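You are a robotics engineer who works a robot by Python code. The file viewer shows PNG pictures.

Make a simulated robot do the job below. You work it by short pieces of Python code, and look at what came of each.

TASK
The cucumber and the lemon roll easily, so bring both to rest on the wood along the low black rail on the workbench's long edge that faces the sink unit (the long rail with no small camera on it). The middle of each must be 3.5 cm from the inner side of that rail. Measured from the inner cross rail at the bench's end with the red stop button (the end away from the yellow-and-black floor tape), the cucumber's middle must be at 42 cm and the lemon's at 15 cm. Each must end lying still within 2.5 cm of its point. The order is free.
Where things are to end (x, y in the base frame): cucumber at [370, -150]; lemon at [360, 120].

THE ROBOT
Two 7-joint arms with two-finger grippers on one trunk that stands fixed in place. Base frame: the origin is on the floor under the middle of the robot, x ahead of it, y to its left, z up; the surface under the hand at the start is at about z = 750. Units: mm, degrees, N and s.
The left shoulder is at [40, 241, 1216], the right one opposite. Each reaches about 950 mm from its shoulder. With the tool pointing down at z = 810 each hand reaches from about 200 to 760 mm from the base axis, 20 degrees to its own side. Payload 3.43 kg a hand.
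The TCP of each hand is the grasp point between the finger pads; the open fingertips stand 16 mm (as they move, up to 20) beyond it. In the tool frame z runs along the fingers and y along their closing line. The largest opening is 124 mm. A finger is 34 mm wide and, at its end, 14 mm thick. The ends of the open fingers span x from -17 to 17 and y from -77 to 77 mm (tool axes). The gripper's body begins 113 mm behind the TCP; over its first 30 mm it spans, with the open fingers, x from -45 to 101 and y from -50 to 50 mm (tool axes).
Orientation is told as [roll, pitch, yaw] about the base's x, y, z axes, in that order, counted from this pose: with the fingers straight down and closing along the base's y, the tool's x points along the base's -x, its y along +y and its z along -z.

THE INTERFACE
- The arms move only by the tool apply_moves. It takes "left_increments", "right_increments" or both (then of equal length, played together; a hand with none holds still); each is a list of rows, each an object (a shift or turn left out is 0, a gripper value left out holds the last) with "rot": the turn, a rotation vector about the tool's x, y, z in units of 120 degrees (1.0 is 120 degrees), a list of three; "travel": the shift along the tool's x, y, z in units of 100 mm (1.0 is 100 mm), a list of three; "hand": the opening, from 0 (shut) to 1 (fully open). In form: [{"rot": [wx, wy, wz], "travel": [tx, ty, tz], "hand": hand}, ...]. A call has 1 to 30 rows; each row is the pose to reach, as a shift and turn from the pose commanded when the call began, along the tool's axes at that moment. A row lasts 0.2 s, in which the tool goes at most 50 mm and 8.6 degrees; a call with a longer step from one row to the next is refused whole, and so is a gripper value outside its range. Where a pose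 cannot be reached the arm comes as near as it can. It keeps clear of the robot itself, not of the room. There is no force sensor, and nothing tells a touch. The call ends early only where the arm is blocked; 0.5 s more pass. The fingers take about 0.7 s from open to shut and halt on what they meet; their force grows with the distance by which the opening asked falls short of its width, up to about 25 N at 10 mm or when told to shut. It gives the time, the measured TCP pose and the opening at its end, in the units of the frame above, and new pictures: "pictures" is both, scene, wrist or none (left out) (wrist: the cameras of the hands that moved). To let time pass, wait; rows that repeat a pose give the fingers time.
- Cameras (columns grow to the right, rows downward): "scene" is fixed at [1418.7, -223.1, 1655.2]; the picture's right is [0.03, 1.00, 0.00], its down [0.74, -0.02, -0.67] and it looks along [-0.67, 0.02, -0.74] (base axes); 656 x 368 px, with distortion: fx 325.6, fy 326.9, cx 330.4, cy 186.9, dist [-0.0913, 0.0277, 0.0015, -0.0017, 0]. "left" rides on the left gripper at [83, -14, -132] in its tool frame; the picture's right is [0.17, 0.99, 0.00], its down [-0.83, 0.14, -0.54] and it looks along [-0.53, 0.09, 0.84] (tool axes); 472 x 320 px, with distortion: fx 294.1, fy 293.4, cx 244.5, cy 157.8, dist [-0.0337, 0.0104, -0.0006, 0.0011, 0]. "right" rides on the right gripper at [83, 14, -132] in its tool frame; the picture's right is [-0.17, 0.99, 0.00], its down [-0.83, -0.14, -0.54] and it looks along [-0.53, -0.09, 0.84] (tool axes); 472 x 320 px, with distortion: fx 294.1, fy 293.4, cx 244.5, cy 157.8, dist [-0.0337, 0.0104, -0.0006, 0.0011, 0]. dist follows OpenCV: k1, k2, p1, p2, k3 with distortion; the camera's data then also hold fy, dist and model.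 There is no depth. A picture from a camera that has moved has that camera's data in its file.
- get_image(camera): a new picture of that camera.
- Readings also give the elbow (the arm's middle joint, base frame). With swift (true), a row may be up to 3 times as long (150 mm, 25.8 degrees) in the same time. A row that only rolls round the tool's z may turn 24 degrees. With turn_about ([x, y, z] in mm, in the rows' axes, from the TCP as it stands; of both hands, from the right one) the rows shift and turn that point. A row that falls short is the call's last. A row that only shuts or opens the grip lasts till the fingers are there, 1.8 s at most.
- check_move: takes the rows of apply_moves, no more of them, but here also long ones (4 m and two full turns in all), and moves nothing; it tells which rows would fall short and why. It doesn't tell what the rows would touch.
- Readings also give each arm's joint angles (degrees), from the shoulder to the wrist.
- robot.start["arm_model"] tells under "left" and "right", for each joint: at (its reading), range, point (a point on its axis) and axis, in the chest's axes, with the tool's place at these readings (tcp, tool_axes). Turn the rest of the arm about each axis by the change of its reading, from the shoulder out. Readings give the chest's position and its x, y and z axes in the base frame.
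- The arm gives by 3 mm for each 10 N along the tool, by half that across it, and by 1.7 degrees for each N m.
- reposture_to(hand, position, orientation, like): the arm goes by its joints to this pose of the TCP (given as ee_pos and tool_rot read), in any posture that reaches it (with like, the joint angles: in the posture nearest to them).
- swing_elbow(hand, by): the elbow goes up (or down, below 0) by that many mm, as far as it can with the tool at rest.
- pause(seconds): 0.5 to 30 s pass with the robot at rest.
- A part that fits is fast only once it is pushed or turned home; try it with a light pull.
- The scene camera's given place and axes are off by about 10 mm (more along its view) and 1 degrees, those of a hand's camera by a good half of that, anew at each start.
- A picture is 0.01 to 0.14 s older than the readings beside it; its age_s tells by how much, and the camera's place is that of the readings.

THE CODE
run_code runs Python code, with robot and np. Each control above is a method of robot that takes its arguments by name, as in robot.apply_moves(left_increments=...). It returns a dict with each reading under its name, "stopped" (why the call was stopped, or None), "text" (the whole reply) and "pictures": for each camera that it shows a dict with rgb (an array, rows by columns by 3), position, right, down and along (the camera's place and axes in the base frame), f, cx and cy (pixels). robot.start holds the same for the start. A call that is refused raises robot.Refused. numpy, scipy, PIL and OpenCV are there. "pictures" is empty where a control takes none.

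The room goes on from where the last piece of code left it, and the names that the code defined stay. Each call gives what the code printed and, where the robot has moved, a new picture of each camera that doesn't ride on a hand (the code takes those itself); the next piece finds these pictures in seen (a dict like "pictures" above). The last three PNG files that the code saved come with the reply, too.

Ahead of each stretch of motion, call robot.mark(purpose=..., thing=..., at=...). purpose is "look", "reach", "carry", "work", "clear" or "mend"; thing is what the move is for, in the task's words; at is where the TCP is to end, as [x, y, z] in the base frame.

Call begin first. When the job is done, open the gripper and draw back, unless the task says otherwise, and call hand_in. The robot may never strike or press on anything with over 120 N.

Request:
begin()

```text
The code runs in /workdir/runs/start0.
time: 0.0
left_ee_pos: [555.1, 207.0, 1023.8]
left_tool_rot: [0.0, 0.0, 0.0]
left_gripper_width: 124.1
left_joint angles: [83.4, 39.6, -72.1, 95.0, 133.6, -131.0, 101.8]
left_elbow: [340.5, 450.4, 1191.8]
right_ee_pos: [553.0, -217.9, 1016.8]
right_tool_rot: [0.0, 0.1, 0.0]
right_gripper_width: 124.0
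right_joint angles: [89.4, 42.3, -81.8, 95.9, 131.7, -120.8, 95.0]
right_elbow: [329.5, -463.1, 1216.9]
chest position: [-0.5, 0.1, 1216.3]
chest axes: [[1.0, 0.0, 0.0], [0.0, 1.0, 0.0], [0.0, 0.0, 1.0]]
at 0 s; pictures: scene
```

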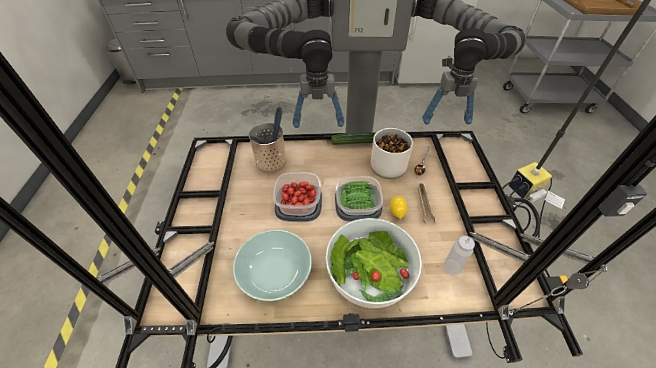

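```python
from PIL import Image
import cv2, json
print(robot.start.keys())
print(json.dumps(robot.start['arm_model'])[:3000])
pics={}
for c in ['scene','left','right']:
    r=robot.get_image(camera=c)
    p=r['pictures'][c]; pics[c]=p
    print(c,{k:v for k,v in p.items() if k!='rgb'})
    im=Image.fromarray(p['rgb']); s=3 if c!='scene' else 3
    im.resize((im.width*s,im.height*s),Image.LANCZOS).save(f'{c}0.png')
```

```text
dict_keys(['stopped', 'text', 'time', 'left_ee_pos', 'left_tool_rot', 'left_gripper_width', 'left_joint angles', 'left_elbow', 'right_ee_pos', 'right_tool_rot', 'right_gripper_width', 'right_joint angles', 'right_elbow', 'chest position', 'chest axes', 'pictures', 'arm_model'])
{"left": {"at": [83.39, 39.58, -72.09, 95.02, 133.63, -131.0, 101.84], "range": [[-66.0, 170.0], [-23.0, 147.0], [-147.0, 147.0], [2.0, 144.0], [-164.0, 164.0], [-164.0, 164.0], [-172.0, 172.0]], "point": [[40.0, 168.3, 0.0], [40.0, 241.2, 0.0], [124.1, 311.3, -9.8], [340.3, 451.7, -25.2], [426.4, 385.8, -1.5], [555.0, 207.9, 53.4], [555.0, 207.9, -1.6]], "axis": [[0.0, -1.0, 0.0], [0.1152, 0.0, 0.9933], [-0.7656, -0.6372, 0.0888], [0.085, -0.237, -0.9678], [-0.5682, 0.7863, -0.2425], [-0.848, 0.1773, 0.4995], [-0.0007, 0.0004, 1.0]], "slides": [false, false, false, false, false, false, false], "tcp": [555.1, 207.8, -191.6], "tool_axes": [[-1.0, -0.0007, -0.0007], [-0.0007, 1.0, -0.0004], [0.0007, -0.0004, -1.0]]}, "right": {"at": [89.36, 42.26, -81.85, 95.9, 131.68, -120.82, 95.04], "range": [[-66.0, 170.0], [-23.0, 147.0], [-147.0, 147.0], [2.0, 144.0], [-164.0, 164.0], [-164.0, 164.0], [-172.0, 172.0]], "point": [[40.0, -168.4, 0.0], [40.0, -241.3, 0.0], [121.3, -315.1, -0.9], [331.9, -464.7, 1.2], [419.6, -398.3, 15.7], [552.6, -217.7, 46.1], [552.6, -217.7, -8.9]], "axis":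 [[0.0, -1.0, 0.0], [-0.0112, 0.0, -0.9999], [0.7401, -0.6725, -0.0083], [-0.0843, -0.105, 0.9909], [0.5876, 0.7979, 0.1345], [0.8629, 0.0756, -0.4997], [0.0005, 0.0002, -1.0]], "slides": [false, false, false, false, false, false, false], "tcp": [552.7, -217.7, -198.9], "tool_axes": [[-1.0, 0.0007, -0.0005], [0.0007, 1.0, 0.0002], [0.0005, 0.0002, -1.0]]}}
scene {'position': array([1418.7, -223.1, 1655.2]), 'right': array([0.0302, 0.9995, 0.    ]), 'down': array([ 0.7427, -0.0225, -0.6692]), 'along': array([-0.6689,  0.0202, -0.7431]), 'f': 325.6, 'cx': 330.4, 'cy': 186.9, 'fy': 326.9, 'dist': array([-0.0913,  0.0277,  0.0015, -0.0017,  0.    ]), 'model': 'radial', 'age_s': 0.062}
left {'position': array([ 471.9,  193.1, 1155.8]), 'right': array([-1.671e-01,  9.860e-01,  2.000e-04]), 'down': array([0.8307, 0.1407, 0.5388]), 'along': array([ 0.5312,  0.0903, -0.8424]), 'f': 294.1, 'cx': 244.5, 'cy': 157.8, 'fy': 293.4, 'dist': array([-0.0337,  0.0104, -0.0006,  0.0011,  0.    ]), 'model': 'radial', 'age_s': 0.03}
right {'position': array([ 469.1, -204. , 1147.7]), 'right': array([1.663e-01, 9.861e-01, 8.000e-04]), 'down': array([ 0.8294, -0.1403,  0.5406]), 'along': array([ 0.5333, -0.0893, -0.8412]), 'f': 294.1, 'cx': 244.5, 'cy': 157.8, 'fy': 293.4, 'dist': array([-0.0337,  0.0104, -0.0006,  0.0011,  0.    ]), 'model': 'radial', 'age_s': 0.031}
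at 0 s; pictures: scene0.png, left0.png, right0.png
```

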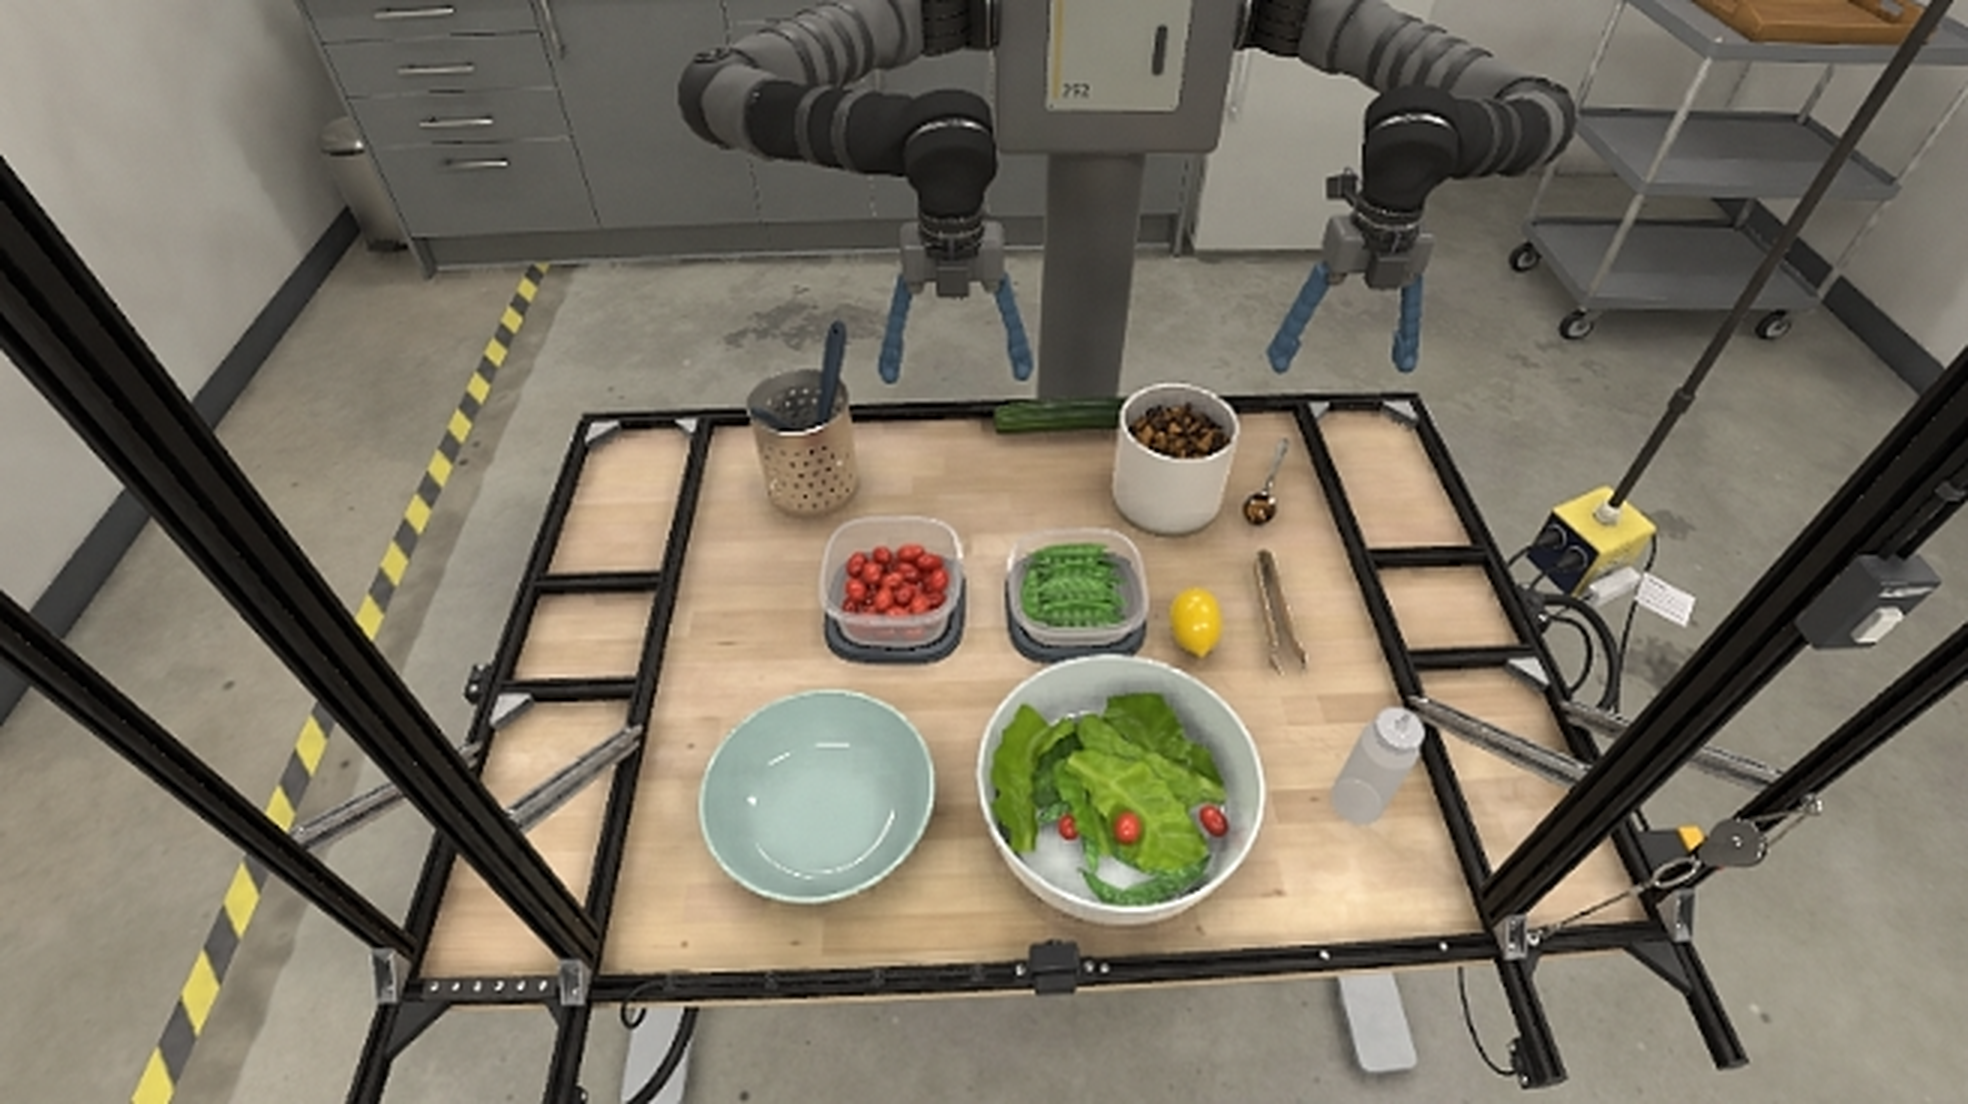

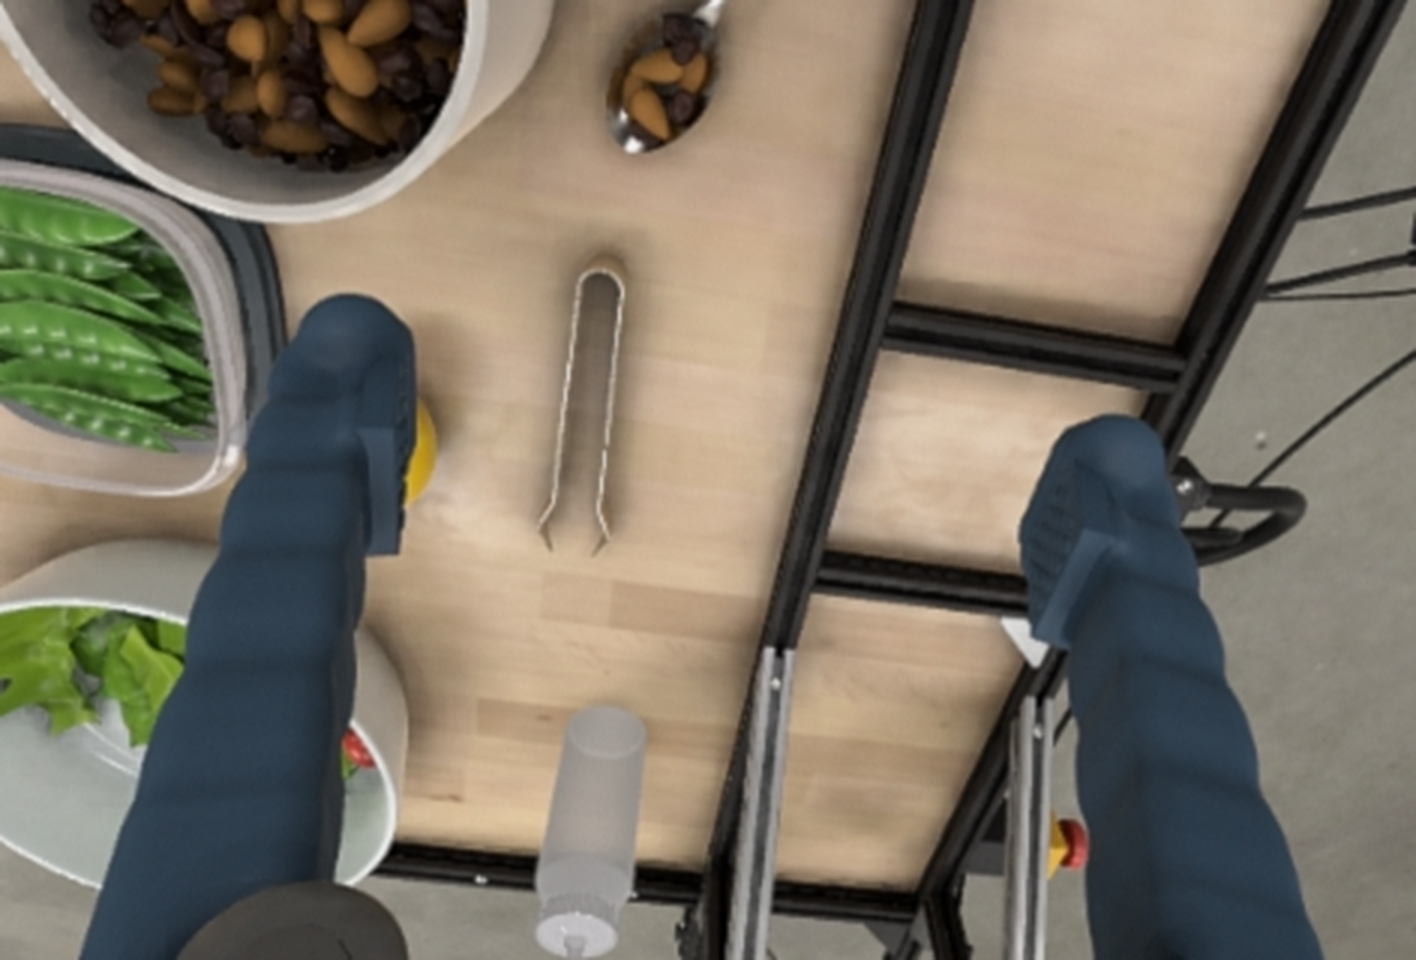

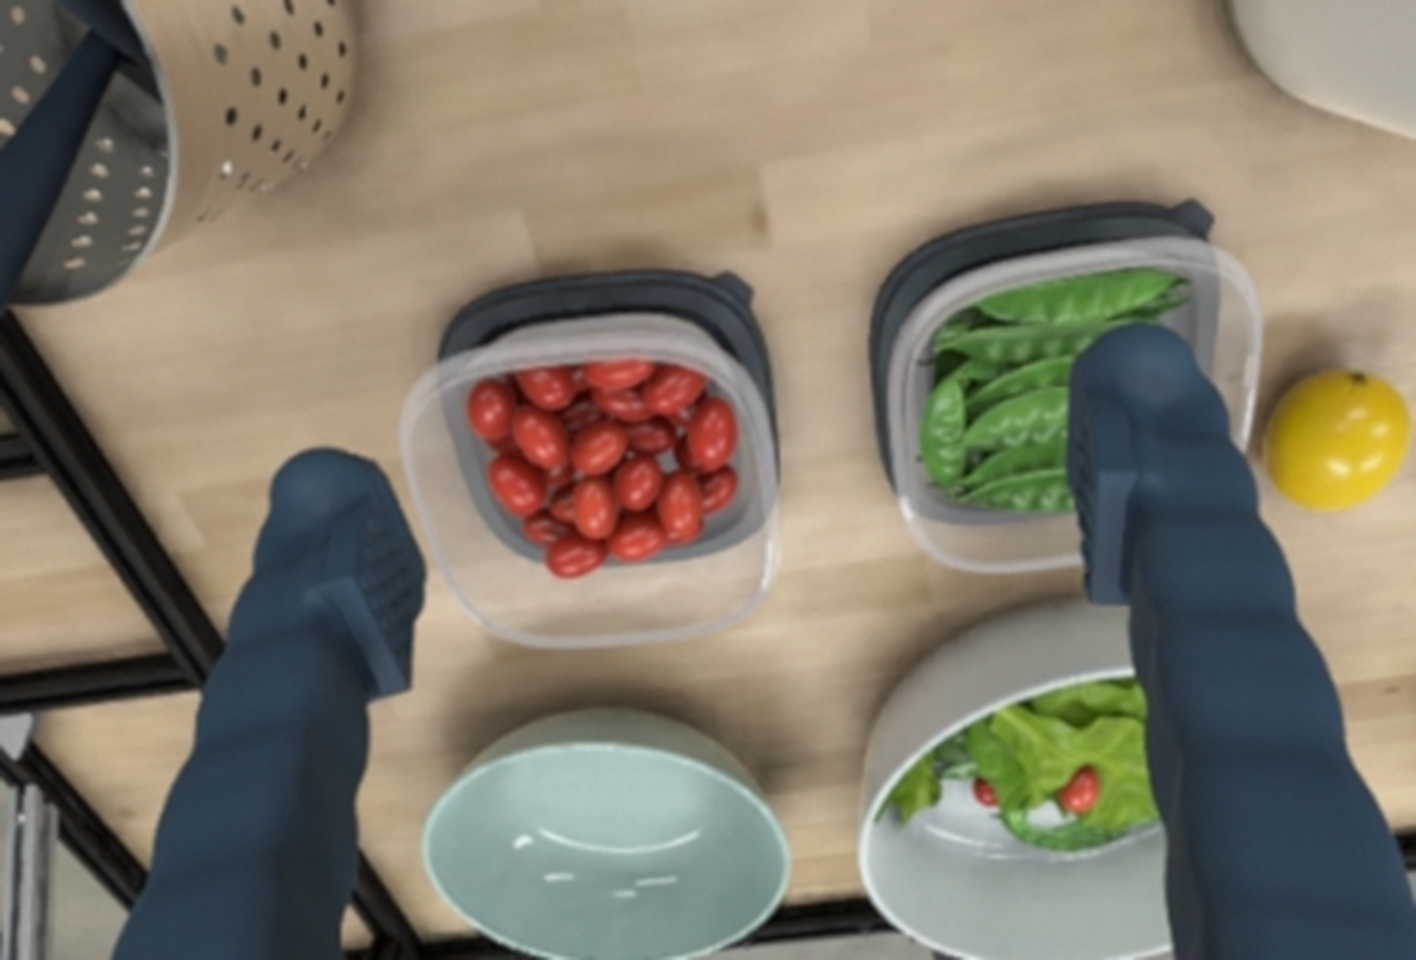

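```python
def K(p): return np.array([[p['f'],0,p['cx']],[0,p.get('fy',p['f']),p['cy']],[0,0,1.]])
def Rm(p): return np.array([p['right'],p['down'],p['along']],float)
def ray(p,u,v):
    n=cv2.undistortPoints(np.array([[[u,v]]],float),K(p),np.array(p['dist'],float))[0,0]
    d=Rm(p).T@np.array([n[0],n[1],1.]); return d/np.linalg.norm(d)
def hit(p,u,v,z):
    d=ray(p,u,v); o=np.array(p['position'],float); return o+d*(z-o[2])/d[2]
def proj(p,X):
    X=np.atleast_2d(np.array(X,float)); c=(X-p['position'])@Rm(p).T
    return cv2.projectPoints(c,np.zeros(3),np.zeros(3),K(p),np.array(p['dist'],float))[0][:,0]
def tri(*obs):
    A=np.zeros((3,3));b=np.zeros(3)
    for p,u,v in obs:
        d=ray(p,u,v);M=np.eye(3)-np.outer(d,d);A+=M;b+=M@p['position']
    X=np.linalg.solve(A,b)
    return X.round(1),[ (proj(p,X)[0]-[u,v]).round(1).tolist() for p,u,v in obs]
def crop(p,box,s,name,grid=10,gamma=1.0):
    from PIL import ImageDraw
    a=p['rgb']
    if gamma!=1: a=(255*(a/255.)**gamma).astype(np.uint8)
    im=Image.fromarray(a).crop(box); im=im.resize((im.width*s,im.height*s),Image.BICUBIC)
    d=ImageDraw.Draw(im)
    for x in range((box[0]//grid+1)*grid,box[2],grid):
        X=(x-box[0]+.5)*s; d.line([X,0,X,8],fill=(255,0,255)); d.text((X+2,8),str(x),fill=(255,0,255))
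    for y in range((box[1]//grid+1)*grid,box[3],grid):
        Y=(y-box[1]+.5)*s; d.line([0,Y,8,Y],fill=(255,0,255)); d.text((10,Y-5),str(y),fill=(255,0,255))
    im.save(name)
S=pics['scene']
crop(S,(310,110,480,200),10,'a.png',gamma=0.7)
crop(S,(350,170,480,250),10,'b.png')
crop(S,(180,100,340,190),10,'c.png',gamma=.7)
f=lambda x:(x+.5)/3-.5
print('lemon',tri((S,f(1196),f(620)),(pics['right'],f(1338),f(440))))
print('tongs end',tri((S,f(1264),f(552)),(pics['left'],f(600),f(268))))
print('spoon',tri((S,f(1260),f(509)),(pics['left'],f(660),f(85))))
for n,(u,v) in dict(cucL=(996,419),cucR=(1120,413)).items(): print(n,hit(S,f(u),f(v),770))
for n,(u,v) in dict(r1=(715,425),r2=(900,420),r3=(1295,411),j=(1165,533)).items(): print(n,hit(S,f(u),f(v),750))
```

```text
lemon (array([727.4,  38.5, 785.3]), [[2.0, -1.1], [-6.4, 0.6]])
tongs end (array([614.4, 148. , 765.6]), [[2.1, 0.5], [-5.2, -3.0]])
spoon (array([532.8, 163.7, 758.4]), [[2.4, 0.6], [-6.6, -4.3]])
cucL [ 352.94108667 -185.50121715  770.        ]
cucR [344.37750128  -9.00047769 770.        ]
r1 [ 327.78578519 -589.29049327  750.        ]
r2 [ 326.74244475 -322.70850016  750.        ]
r3 [320.44744026 255.28069553 750.        ]
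j [561.08104776  25.12593973 750.        ]
at 0 s; pictures: a.png, b.png, c.png
```

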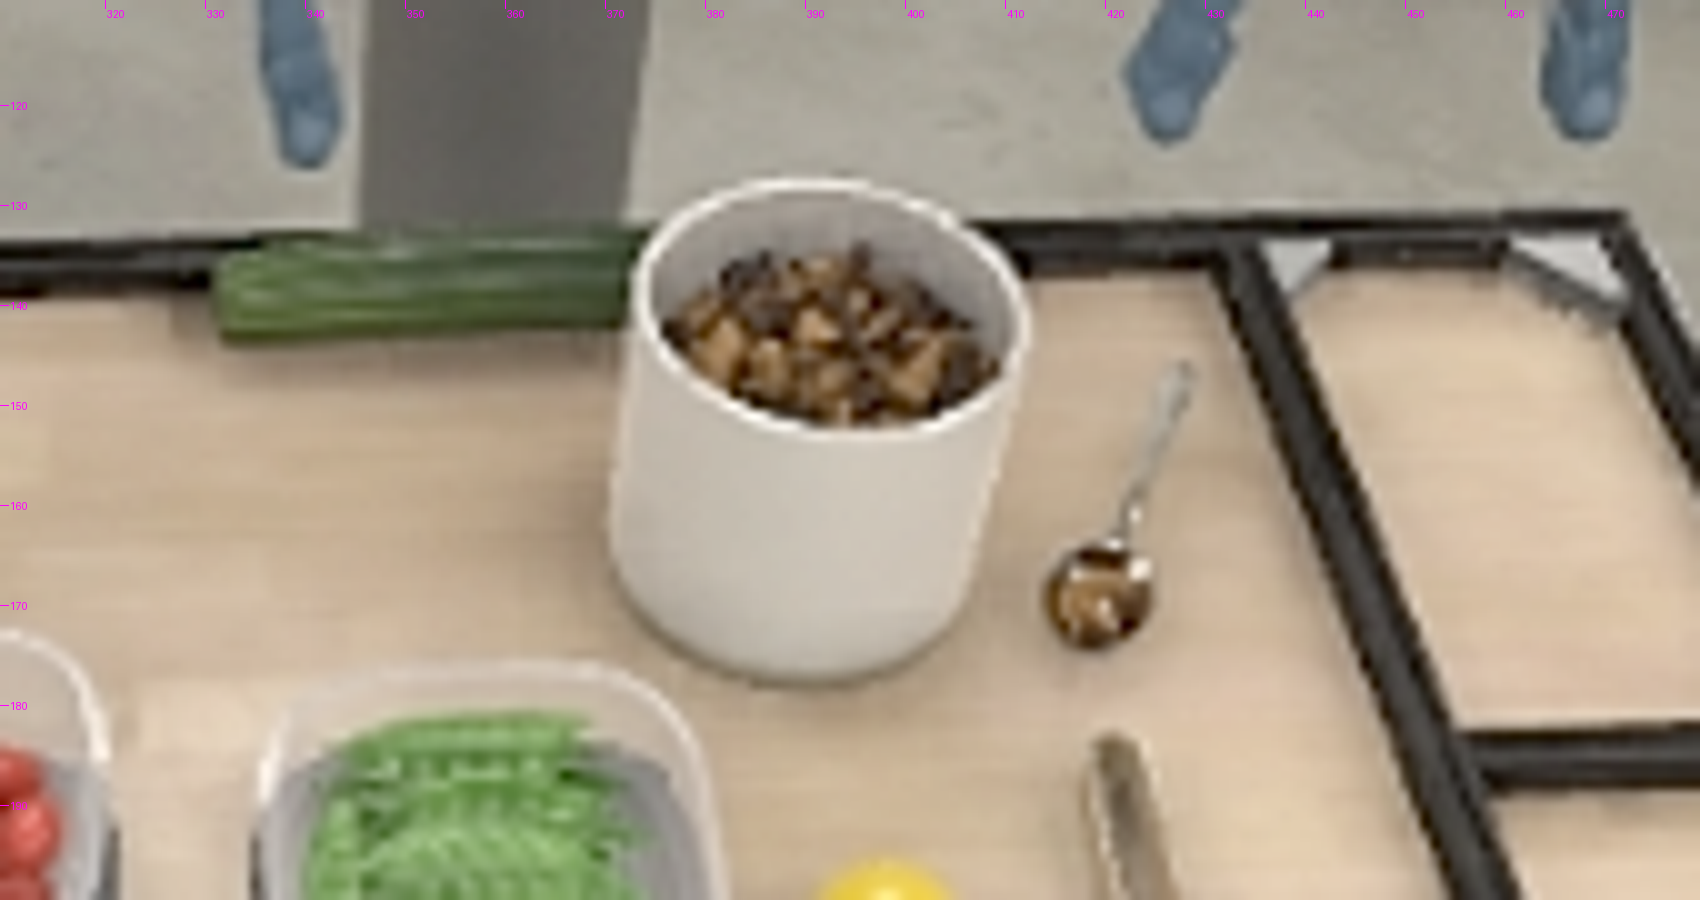

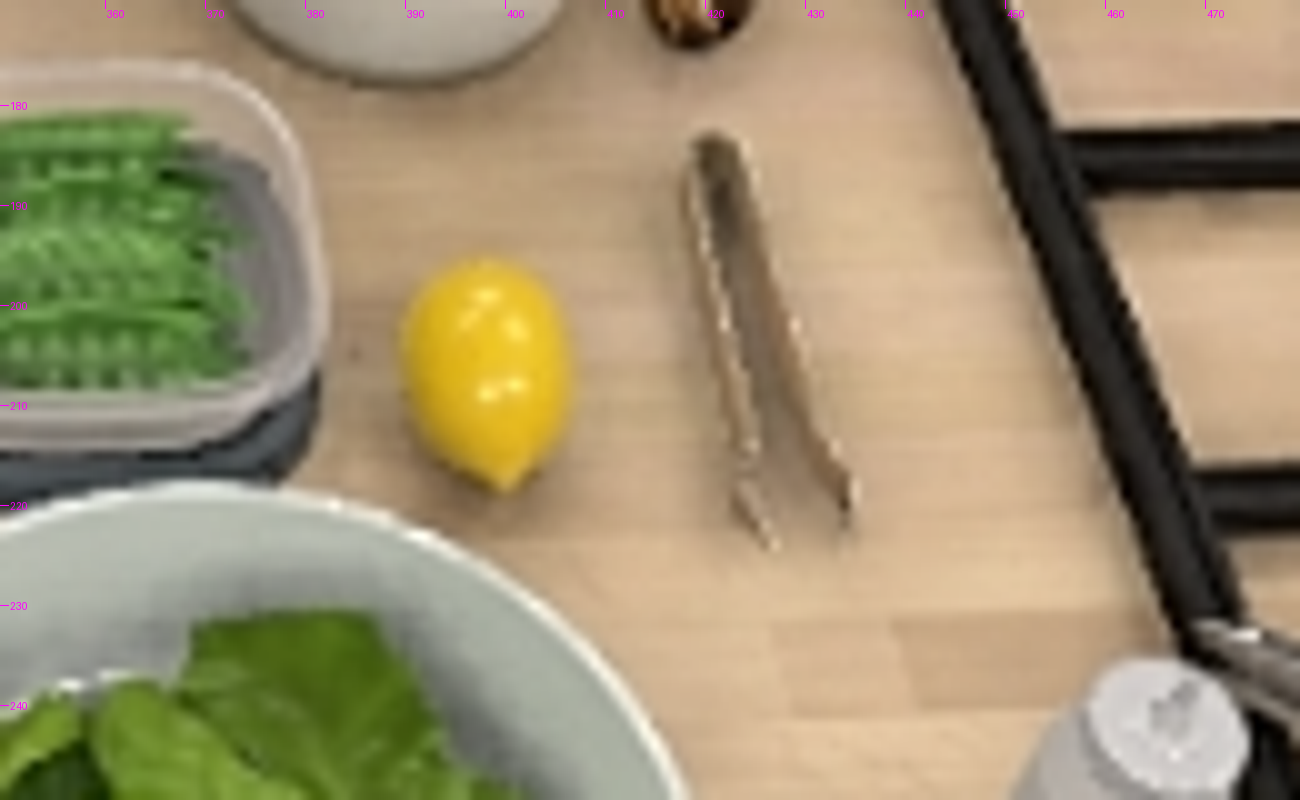

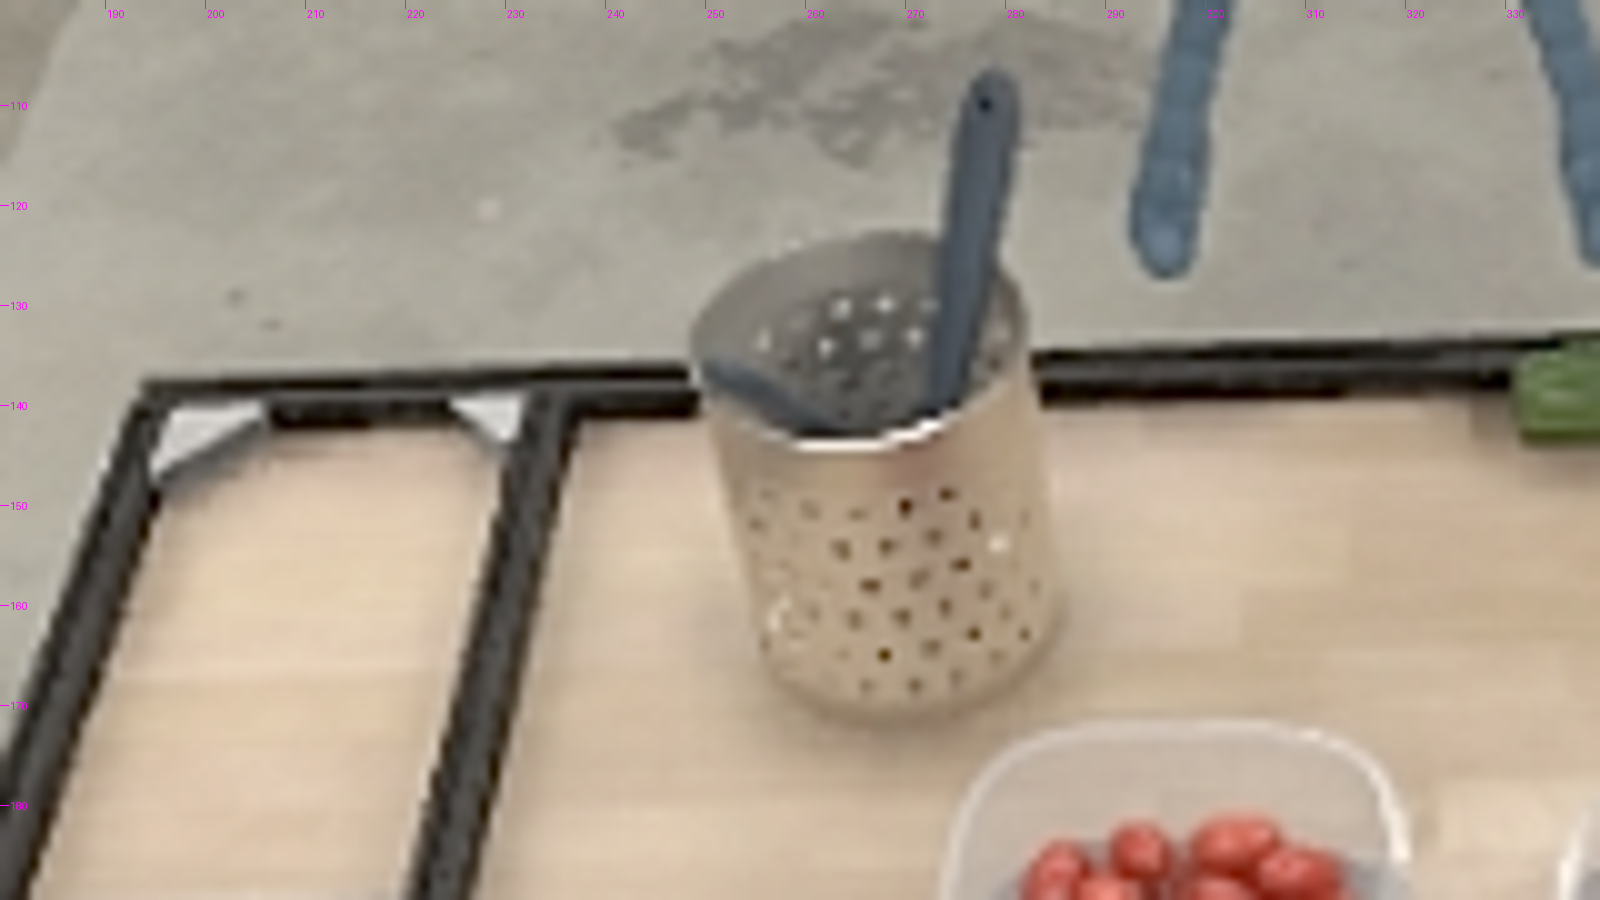

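```python
for c,tcp in [('L',[555.1,207,1023.8]),('R',[553,-217.9,1016.8])]:
    for s in (-1,1):
        X=np.array(tcp)+[0,s*69,-8]
        print(c,s,proj(S,X), proj(pics['left' if c=='L' else 'right'],X)*3+1)
crop(S,(270,60,490,140),8,'a.png')
crop(S,(400,170,560,330),7,'b.png',gamma=.7)
crop(S,(150,160,400,330),6,'c.png',gamma=.8)
```

```text
L -1 [[431.70028542 119.59792304]] [[354.18313208 396.04855777]]
L 1 [[471.81046285 119.4646418 ]] [[1085.85652436  501.93901975]]
R -1 [[302.83046843 122.657109  ]] [[382.29335579 506.03744368]]
R 1 [[345.04717948 121.87635422]] [[1116.65462763  400.33162294]]
at 0 s; pictures: a.png, b.png, c.png
```

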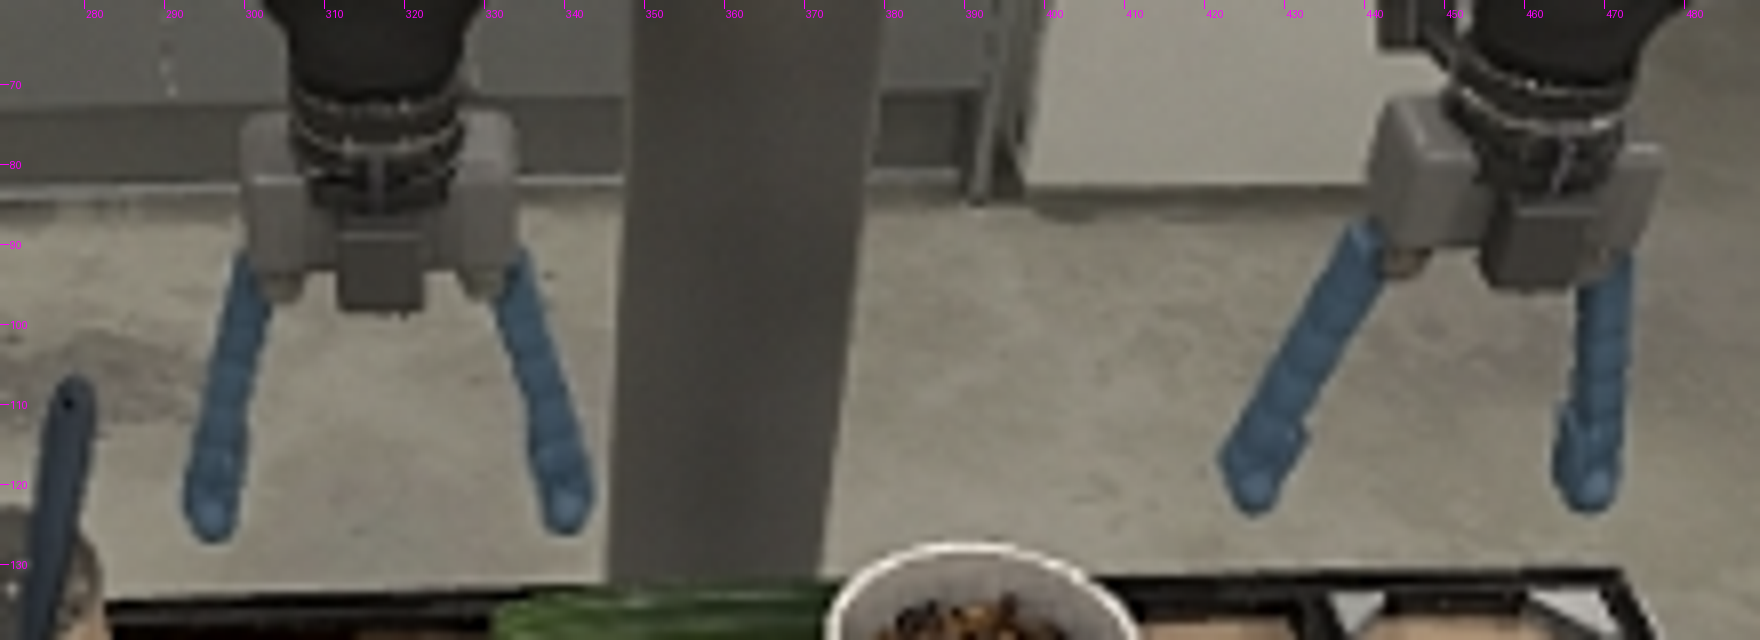

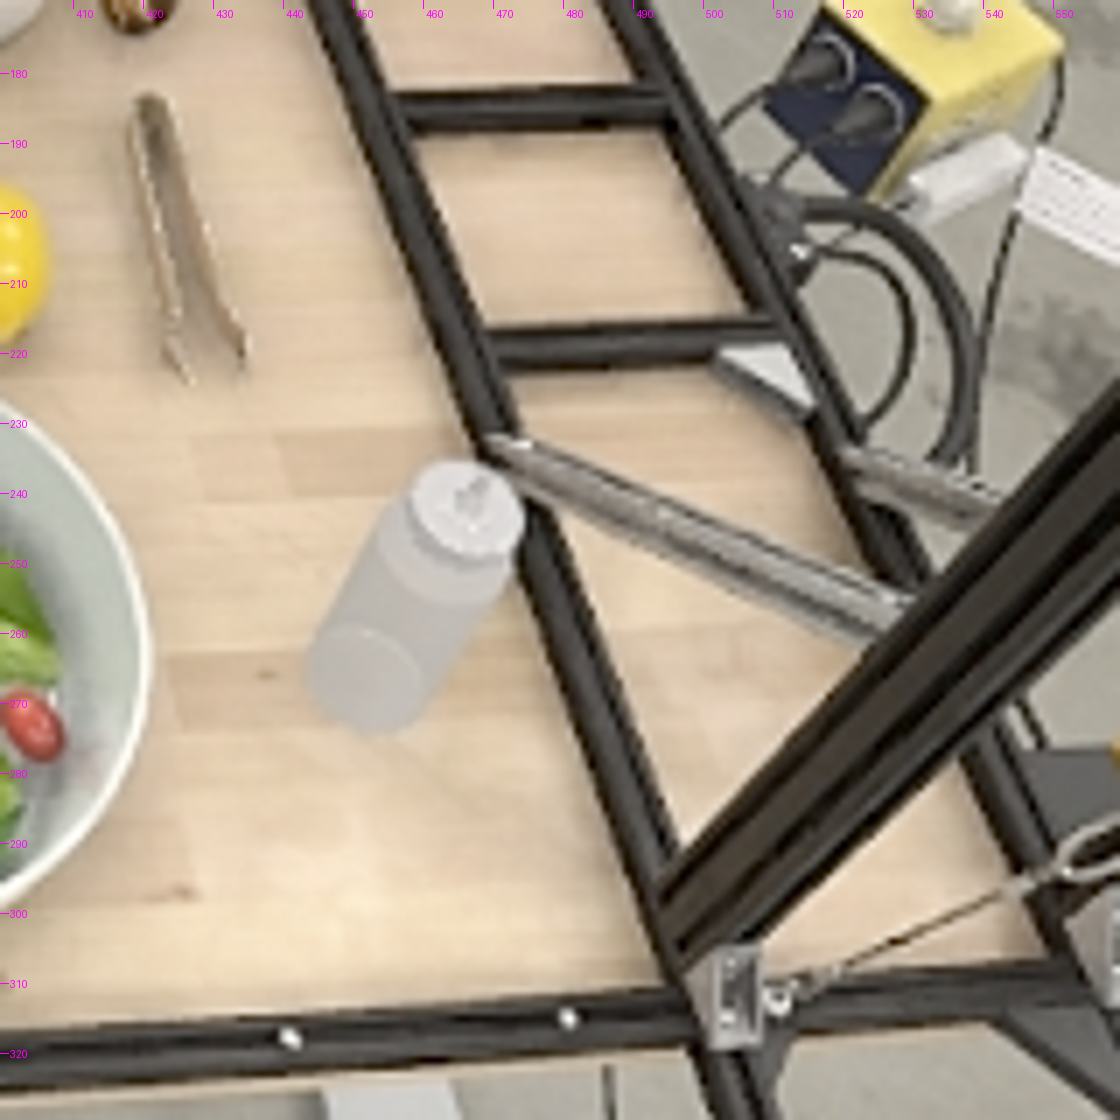

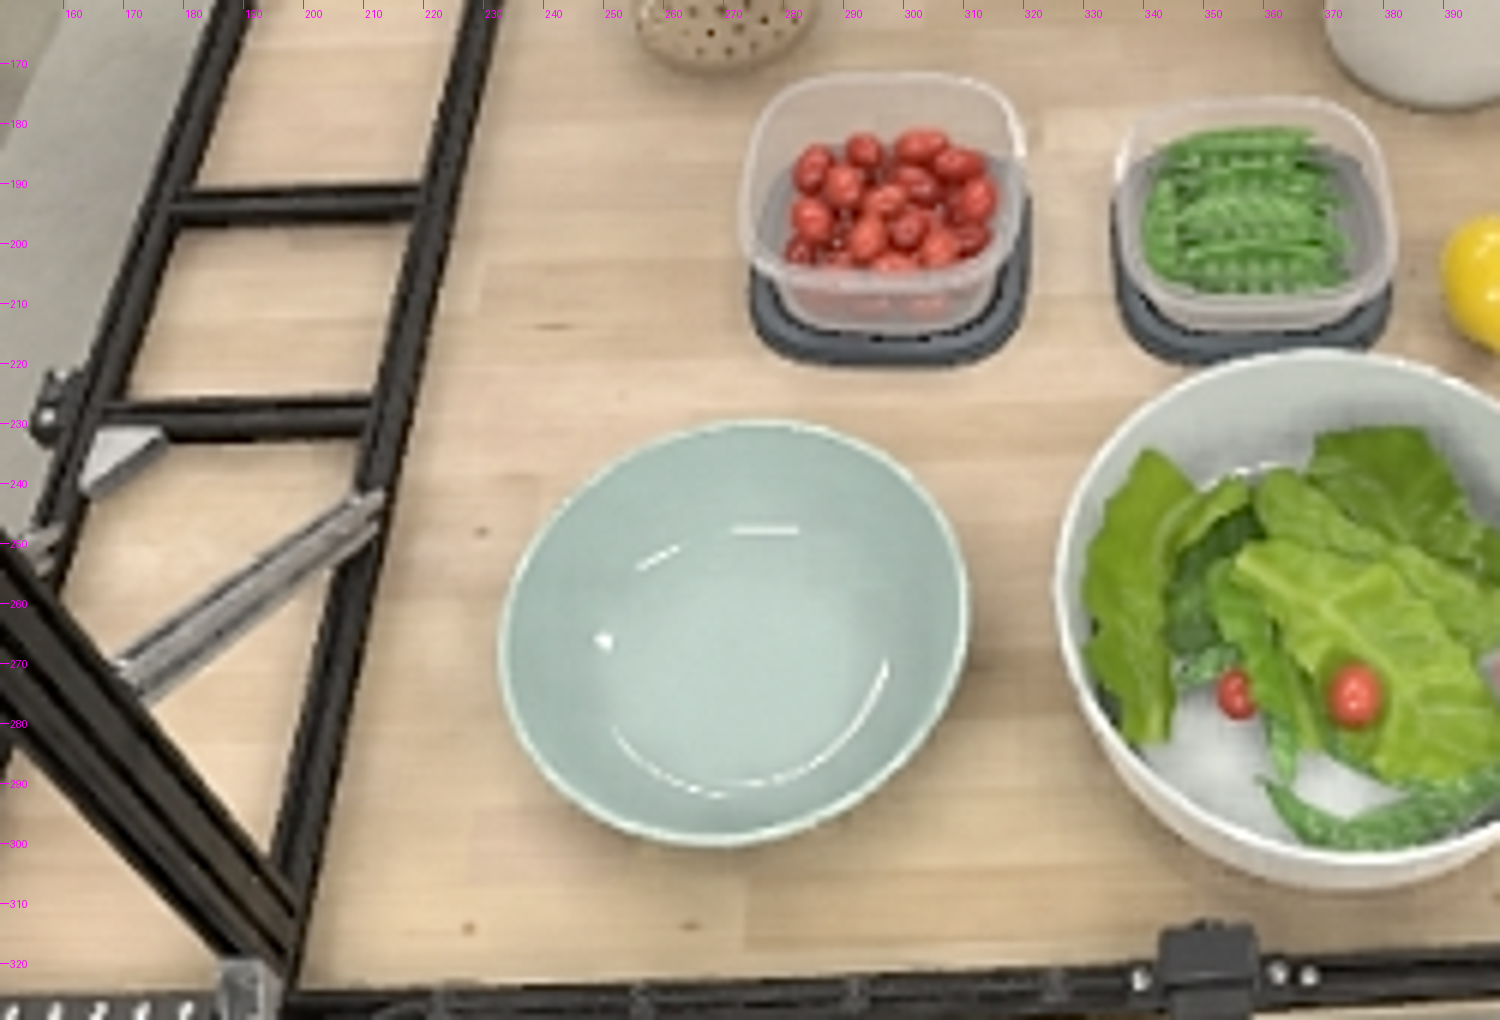

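```python
from scipy.optimize import least_squares
from scipy.spatial.transform import Rotation as Rot
L0,R0=pics['left'],pics['right']
def adj(p,x):
    q=dict(p); R=Rm(p)@Rot.from_rotvec(np.radians(x[3:6])).as_matrix().T
    q['right'],q['down'],q['along']=R; q['position']=np.array(p['position'])+x[:3]; return q
g=lambda u,v:(f(u),f(v))
pts=[ # name, obs, on table
('k1',[('S',437.6,265.8),('L',*g(545,717))],1),
('k2',[('S',425.5,297),('L',*g(455,797))],1),
('screw',[('S',441,317.7),('L',*g(481,879))],0),
('p1',[('S',439,231.3),('L',*g(612,582))],1),
('p2',[('S',441.5,240),('L',*g(608,625))],1),
('br',[('S',502,219.7),('L',*g(1002,620))],0),
('spoon',[('S',419.3,169),('L',*g(660,85))],0),
('lemon',[('S',398.2,206),('R',*g(1338,440))],0),
('t1',[('S',375.3,275.5),('R',*g(1080,790))],0),
('t2',[('S',303,184),('R',*g(617,372))],0),
('t3',[('S',312.5,193),('R',*g(712,432))],0),
('t4',[('S',285.3,187.5),('R',*g(492,408))],0),
('t5',[('S',290,190.5),('R',*g(540,438))],0),
('t6',[('S',284.7,195.7),('R',*g(517,485))],0),
('t7',[('S',294,199),('R',*g(595,508))],0),
('t8',[('S',306.3,200.5),('R',*g(682,507))],0),
]
tips=[([553,-217.9,1016.8],-1,(295.9,124.7)),([553,-217.9,1016.8],1,(340.1,123.7)),([555.1,207,1023.8],-1,(426.2,121.2)),([555.1,207,1023.8],1,(467.9,120.7))]
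C0=dict(S=S,L=L0,R=R0)
X0=np.array([tri(*[(C0[c],u,v) for c,u,v in o])[0] for n,o,t in pts])
def cams(x): return dict(S=adj(S,x[:6]),L=adj(L0,x[6:12]),R=adj(R0,x[12:18]))
def res(x):
    C=cams(x); r=list(x[:3]/8)+list(x[3:6]/.8)+list(x[6:9]/4)+list(x[9:12]/.5)+list(x[12:15]/4)+list(x[15:18]/.5)
    zt,w=x[18:20]; r+=[(zt-750)/4,(w-71)/3]
    X=x[20:].reshape(-1,3)
    for (n,o,t),P in zip(pts,X):
        for c,u,v in o: r+=list((proj(C[c],P)[0]-[u,v])/.6)
        if t: r.append((P[2]-zt)/.5)
    for tcp,s,uv in tips: r+=list((proj(C['S'],np.array(tcp)+[0,s*w,-9])[0]-uv)/.6)
    return np.array(r)
sol=least_squares(res,np.r_[np.zeros(18),750,71,X0.ravel()])
x=sol.x; print(x[:20].round(2),sol.cost)
for (n,o,t),P in zip(pts,x[20:].reshape(-1,3)): print(n,P.round(1))
C=cams(x); Sc=C['S']
for n,(u,v,z) in dict(cucL=(331,139.5,770),cucR=(373,137.3,770),r1=(237.5,141.5,750),r2=(300,140,750),r3=(415,137.3,750),r4=(430,137,750),cr=(449,190,750),jf=(390,177.3,750),hold=(269,171,750)).items(): print(n,hit(Sc,u,v,z).round(1))
print(proj(Sc,[[370,-150,770],[360,120,775]]))
```

```text
[-8.5300e+00  9.3800e+00 -2.3400e+00  1.2000e-01  8.0000e-02 -5.1000e-01
 -3.6700e+00 -1.1800e+00  2.0900e+00 -2.0000e-01 -1.1000e-01 -7.0000e-02
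  3.2000e-01  1.5500e+00 -5.7000e-01  1.1000e-01  5.0000e-02 -2.0000e-01
  7.5217e+02  7.1550e+01] 5.398295691434147
k1 [937.1 140.5 752.1]
k2 [1034.5   79.8  752. ]
screw [1103.9  103.5  770. ]
p1 [812.1 175.  752.3]
p2 [846.5 175.4 752.3]
br [786.9 402.7 771. ]
spoon [532.2 170.  768.7]
lemon [726.2  46.5 788.6]
t1 [975.9 -63.5 783.5]
t2 [ 626.  -279.7  803.8]
t3 [ 665.3 -245.6  798.7]
t4 [ 636.1 -340.7  798.7]
t5 [ 653.4 -323.   801.5]
t6 [ 676.3 -340.9  801.4]
t7 [ 694.1 -307.6  803.4]
t8 [ 701.2 -266.7  802.4]
cucL [ 345.3 -167.7  770. ]
cucR [336.7  11.7 770. ]
r1 [ 317.5 -569.7  750. ]
r2 [ 319.5 -300.1  750. ]
r3 [317.3 202.2 750. ]
r4 [316.8 269.9 750. ]
cr [627.2 265.1 750. ]
jf [554.1  51.6 750. ]
hold [ 502.6 -417.1  750. ]
[[335.47819459 143.23132454]
 [399.23331236 139.46038663]]
at 0 s; pictures: none, as the robot has not moved
```

```python
def fitcircle(obs,x0):
    def r(x):
        out=[]
        for p,uvs in obs:
            for u,v in uvs:
                P=hit(p,u,v,x[2]); out.append(np.hypot(*(P[:2]-x[:2]))-x[3])
        return out
    s=least_squares(r,x0); return s.x.round(1),np.round(s.fun,1)
a=lambda X,Y:(310+X/10-.5,110+Y/10-.5)
print('jar',fitcircle([(Sc,[a(640,290),a(700,212),a(815,183),a(950,220),a(1024,320),a(980,405),a(870,433),a(720,395)]),(C['L'],[g(0,30),g(100,150),g(290,215),g(400,185),g(475,50)])],[480,50,900,70]))
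print('bowl',fitcircle([(Sc,[g(980,770),g(1020,690),g(1110,657),g(1210,690),g(1262,790),g(1230,875),g(1140,910),g(1030,870)]),(C['L'],[g(60,602),g(392,800),g(350,878),g(50,865)]),(C['R'],[g(865,855),g(930,755),g(1030,690),g(1130,660),g(910,940)])],[900,-50,850,130]))
b=lambda X,Y:(350+X/10-.5,170+Y/10-.5)
for z in (800,810,820,830):
    print('peas edge',z,[hit(Sc,*b(*q),z).round(0)[:2].tolist() for q in [(305,170),(322,290),(290,370)]],[hit(C['R'],*g(*q),z).round(0)[:2].tolist() for q in [(1258,320),(1248,430)]],[hit(C['L'],*g(*q),z).round(0)[:2].tolist() for q in [(215,270),(243,380),(238,455)]])
print('lid edge',[hit(C['L'],*g(*q),762).round(0)[:2].tolist() for q in [(270,240),(285,330)]],hit(Sc,*b(318,400),762))
for z in (950,980,1010,1040): 
    P=hit(Sc,278.5,108,z); print('handle',P.round(0),proj(C['R'],P)*3)
# lemon
for n,q in dict(l=(402,360),r=(574,360),top=(485,258),nub=(505,492)).items(): print(n,hit(Sc,*b(*q),782).round(1))
for n,q in dict(l=(1266,455),r=(1411,425),stem=(1358,377),bot=(1325,511)).items(): print(n,hit(C['R'],*g(*q),782).round(1))
print(hit(C['L'],*g(437,450),782))

RD=np.diag([-1.,1,-1])
def ori(roll=0,pitch=0,yaw=0): return Rot.from_euler('xyz',[roll,pitch,yaw],degrees=True).as_matrix()@RD
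st=robot.start
cmd={h:[np.array(st[h+'_ee_pos'],float),ori(*st[h+'_tool_rot']),1.0] for h in ('left','right')}
def row(h,P,R,hand=None):
    P0,Rc,_=cmd[h]
    d=dict(travel=(Rc.T@(np.array(P)-P0)/100).tolist(),rot=(Rot.from_matrix(Rc.T@R).as_rotvec(degrees=True)/120).tolist())
    if hand is not None: d['hand']=float(hand)
    return d
def chk(h,poses):
    r=robot.check_move(**{h+'_increments':[row(h,P,R) for P,R in poses]}); print(r['text'])
chk('right',[([350,-50,900],ori(yaw=90)),([350,-50,775],ori(yaw=90)),([365,-150,775],ori(yaw=90))])
chk('right',[([350,-50,900],ori(yaw=-90)),([350,-50,775],ori(yaw=-90)),([365,-150,775],ori(yaw=-90))])
for t in (0,-10,-15,-20):
    print(t); chk('left',[([700,50,900],ori(pitch=t)),([726,46,780],ori(pitch=t)),([680,100,950],ori(pitch=t)),([365,140,950],ori(pitch=t)),([365,120,780],ori(pitch=t))])
```

```text
jar (array([498.1,  54.2, 888.6,  70.8]), array([ 1.8, -0.7,  1. , -0.4, -2.7, -0.7, -0.7, -0.5, -2.1,  0.8,  0.5,
        2.6,  1. ]))
bowl (array([943.9, -70.4, 834. , 134.4]), array([ 0.5, -0.6,  0.9,  1.3, -1.5,  1.8,  0.9, -1.5,  7.5,  3.1, -7.1,
       -9.3,  0.6, -9.8, -4.3,  1.8, 15.8]))
peas edge 800 [[645.0, -6.0], [700.0, -8.0], [735.0, -24.0]] [[650.0, -7.0], [705.0, -4.0]] [[630.0, -6.0], [682.0, -1.0], [724.0, -9.0]]
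peas edge 810 [[654.0, -9.0], [709.0, -10.0], [743.0, -26.0]] [[645.0, -13.0], [699.0, -10.0]] [[626.0, -1.0], [676.0, 4.0], [717.0, -3.0]]
peas edge 820 [[663.0, -11.0], [717.0, -13.0], [751.0, -28.0]] [[640.0, -19.0], [692.0, -15.0]] [[621.0, 5.0], [670.0, 10.0], [710.0, 2.0]]
peas edge 830 [[672.0, -13.0], [725.0, -15.0], [758.0, -31.0]] [[634.0, -24.0], [685.0, -21.0]] [[616.0, 10.0], [664.0, 15.0], [703.0, 8.0]]
lid edge [[628.0, 0.0], [673.0, 3.0]] [718.19497728  -7.46529135 762.        ]
handle [ 371. -366.  950.] [[-508.49515266 -670.97253387]]
handle [ 415. -360.  980.] [[-394.62070594 -297.16678085]]
handle [ 460. -353. 1010.] [[-308.78601282   55.46717517]]
handle [ 504. -347. 1040.] [[-230.34725836  413.95641295]]
l [717.6  19.5 782. ]
r [720.   79.2 782. ]
top [672.9  56.5 782. ]
nub [774.8  45.  782. ]
l [733.8  17.2 782. ]
r [728.3  84.9 782. ]
stem [696.9  53.7 782. ]
bot [774.2  52.8 782. ]
[716.99434287  81.46704541 782.        ]
every row is in reach
right hand would fall short: row 1, 2, 3 (row 1: joint 3, 7 at its end (1 is at the shoulder); short by 27.0 mm and 8.0 degrees; another posture of the arm reaches the last pose)
0
left hand would fall short: row 2, 3 (row 2: the arm is stretched; short by 91.0 mm and 0.0 degrees; another posture of the arm reaches the last pose)
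-10
every row is in reach
-15
every row is in reach
-20
left hand would fall short: row 4, 5 (row 4: joint 4 at its end (1 is at the shoulder); short by 17.0 mm and 0.0 degrees; another posture of the arm reaches the last pose)
at 0 s; pictures: scene
```

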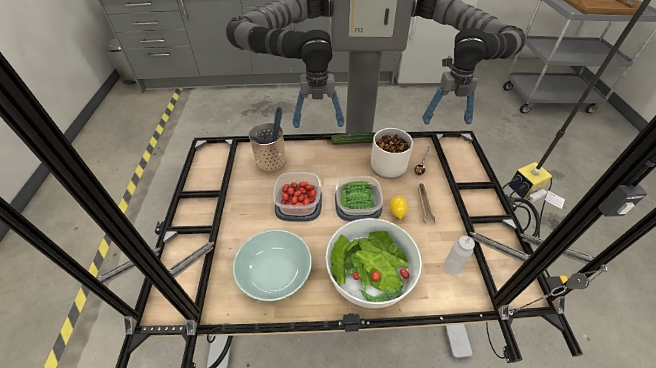

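```python
from scipy.interpolate import PchipInterpolator
from scipy.spatial.transform import Slerp
def plan(h,wps,vmax=40,wmax=7.8,ramp=2.5):
    # wps: (P,R,hand); smooth path, trapezoid speed
    P=[cmd[h][0]]+[np.array(w[0],float) for w in wps]; Rs=[cmd[h][1]]+[w[1] for w in wps]; H=[cmd[h][2]]+[w[2] for w in wps]
    rr=Rot.from_matrix(np.array(Rs))
    seg=[max(np.linalg.norm(P[i+1]-P[i])/vmax,np.degrees((rr[i].inv()*rr[i+1]).magnitude())/wmax,1e-3) for i in range(len(P)-1)]
    s=np.r_[0,np.cumsum(seg)]
    fp=PchipInterpolator(s,np.array(P)); fr=Slerp(s,rr)
    ss=np.linspace(0,s[-1],600); pp=fp(ss); r2=fr(ss)
    c=np.maximum(np.linalg.norm(np.diff(pp,axis=0),axis=1)/vmax,np.degrees((r2[:-1].inv()*r2[1:]).magnitude())/wmax); c=np.r_[0,np.cumsum(c)]
    n=int(np.ceil(c[-1]+ramp)); t=np.linspace(0,n,n*50+1); v=np.clip(np.minimum(t,n-t)/min(ramp,n/2),0,1); u=np.r_[0,np.cumsum((v[1:]+v[:-1])/2)]; u=u/u[-1]*c[-1]
    si=np.clip(np.interp(u[50::50],c,ss),0,s[-1])
    return [(fp(q),fr(q).as_matrix(),float(np.interp(q,s,H))) for q in si]
def run(h,path,pictures='wrist'):
    rows=[row(h,*p) for p in path]
    kw={h+'_increments':rows}
    if pictures: kw['pictures']=pictures
    r=robot.apply_moves(**kw)
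    cmd[h]=[np.array(path[-1][0]),path[-1][1],path[-1][2]]
    print(len(rows),'rows; stopped',r['stopped'],'t',r['time'],r[h+'_ee_pos'],r[h+'_tool_rot'],r[h+'_gripper_width'],r[h+'_joint angles'],r[h+'_elbow'])
    return r
def chkp(h,path): print(len(path),robot.check_move(**{h+'_increments':[row(h,*p) for p in path]})['text'])
def show(p,name,s=3,gamma=1.0): crop(p,(0,0,p['rgb'].shape[1],p['rgb'].shape[0]),s,name,grid=20,gamma=gamma)
path=plan('right',[([358,-100,925],ori(yaw=90),0.7)])
chkp('right',path)
robot.mark(purpose='reach',thing='cucumber',at=[352,-40,775])
r=run('right',path)
R1=r['pictures']['right']; show(R1,'a.png',gamma=.8)
```

```text
15 every row is in reach
15 rows; stopped None t 3.9 [357.5, -98.8, 925.2] [0.0, 0.0, 90.0] 87.3 [69.2, 35.2, -76.8, 130.4, 122.5, -126.9, 47.0] [340.6, -427.4, 1111.7]
at 4 s; pictures: scene, a.png
```

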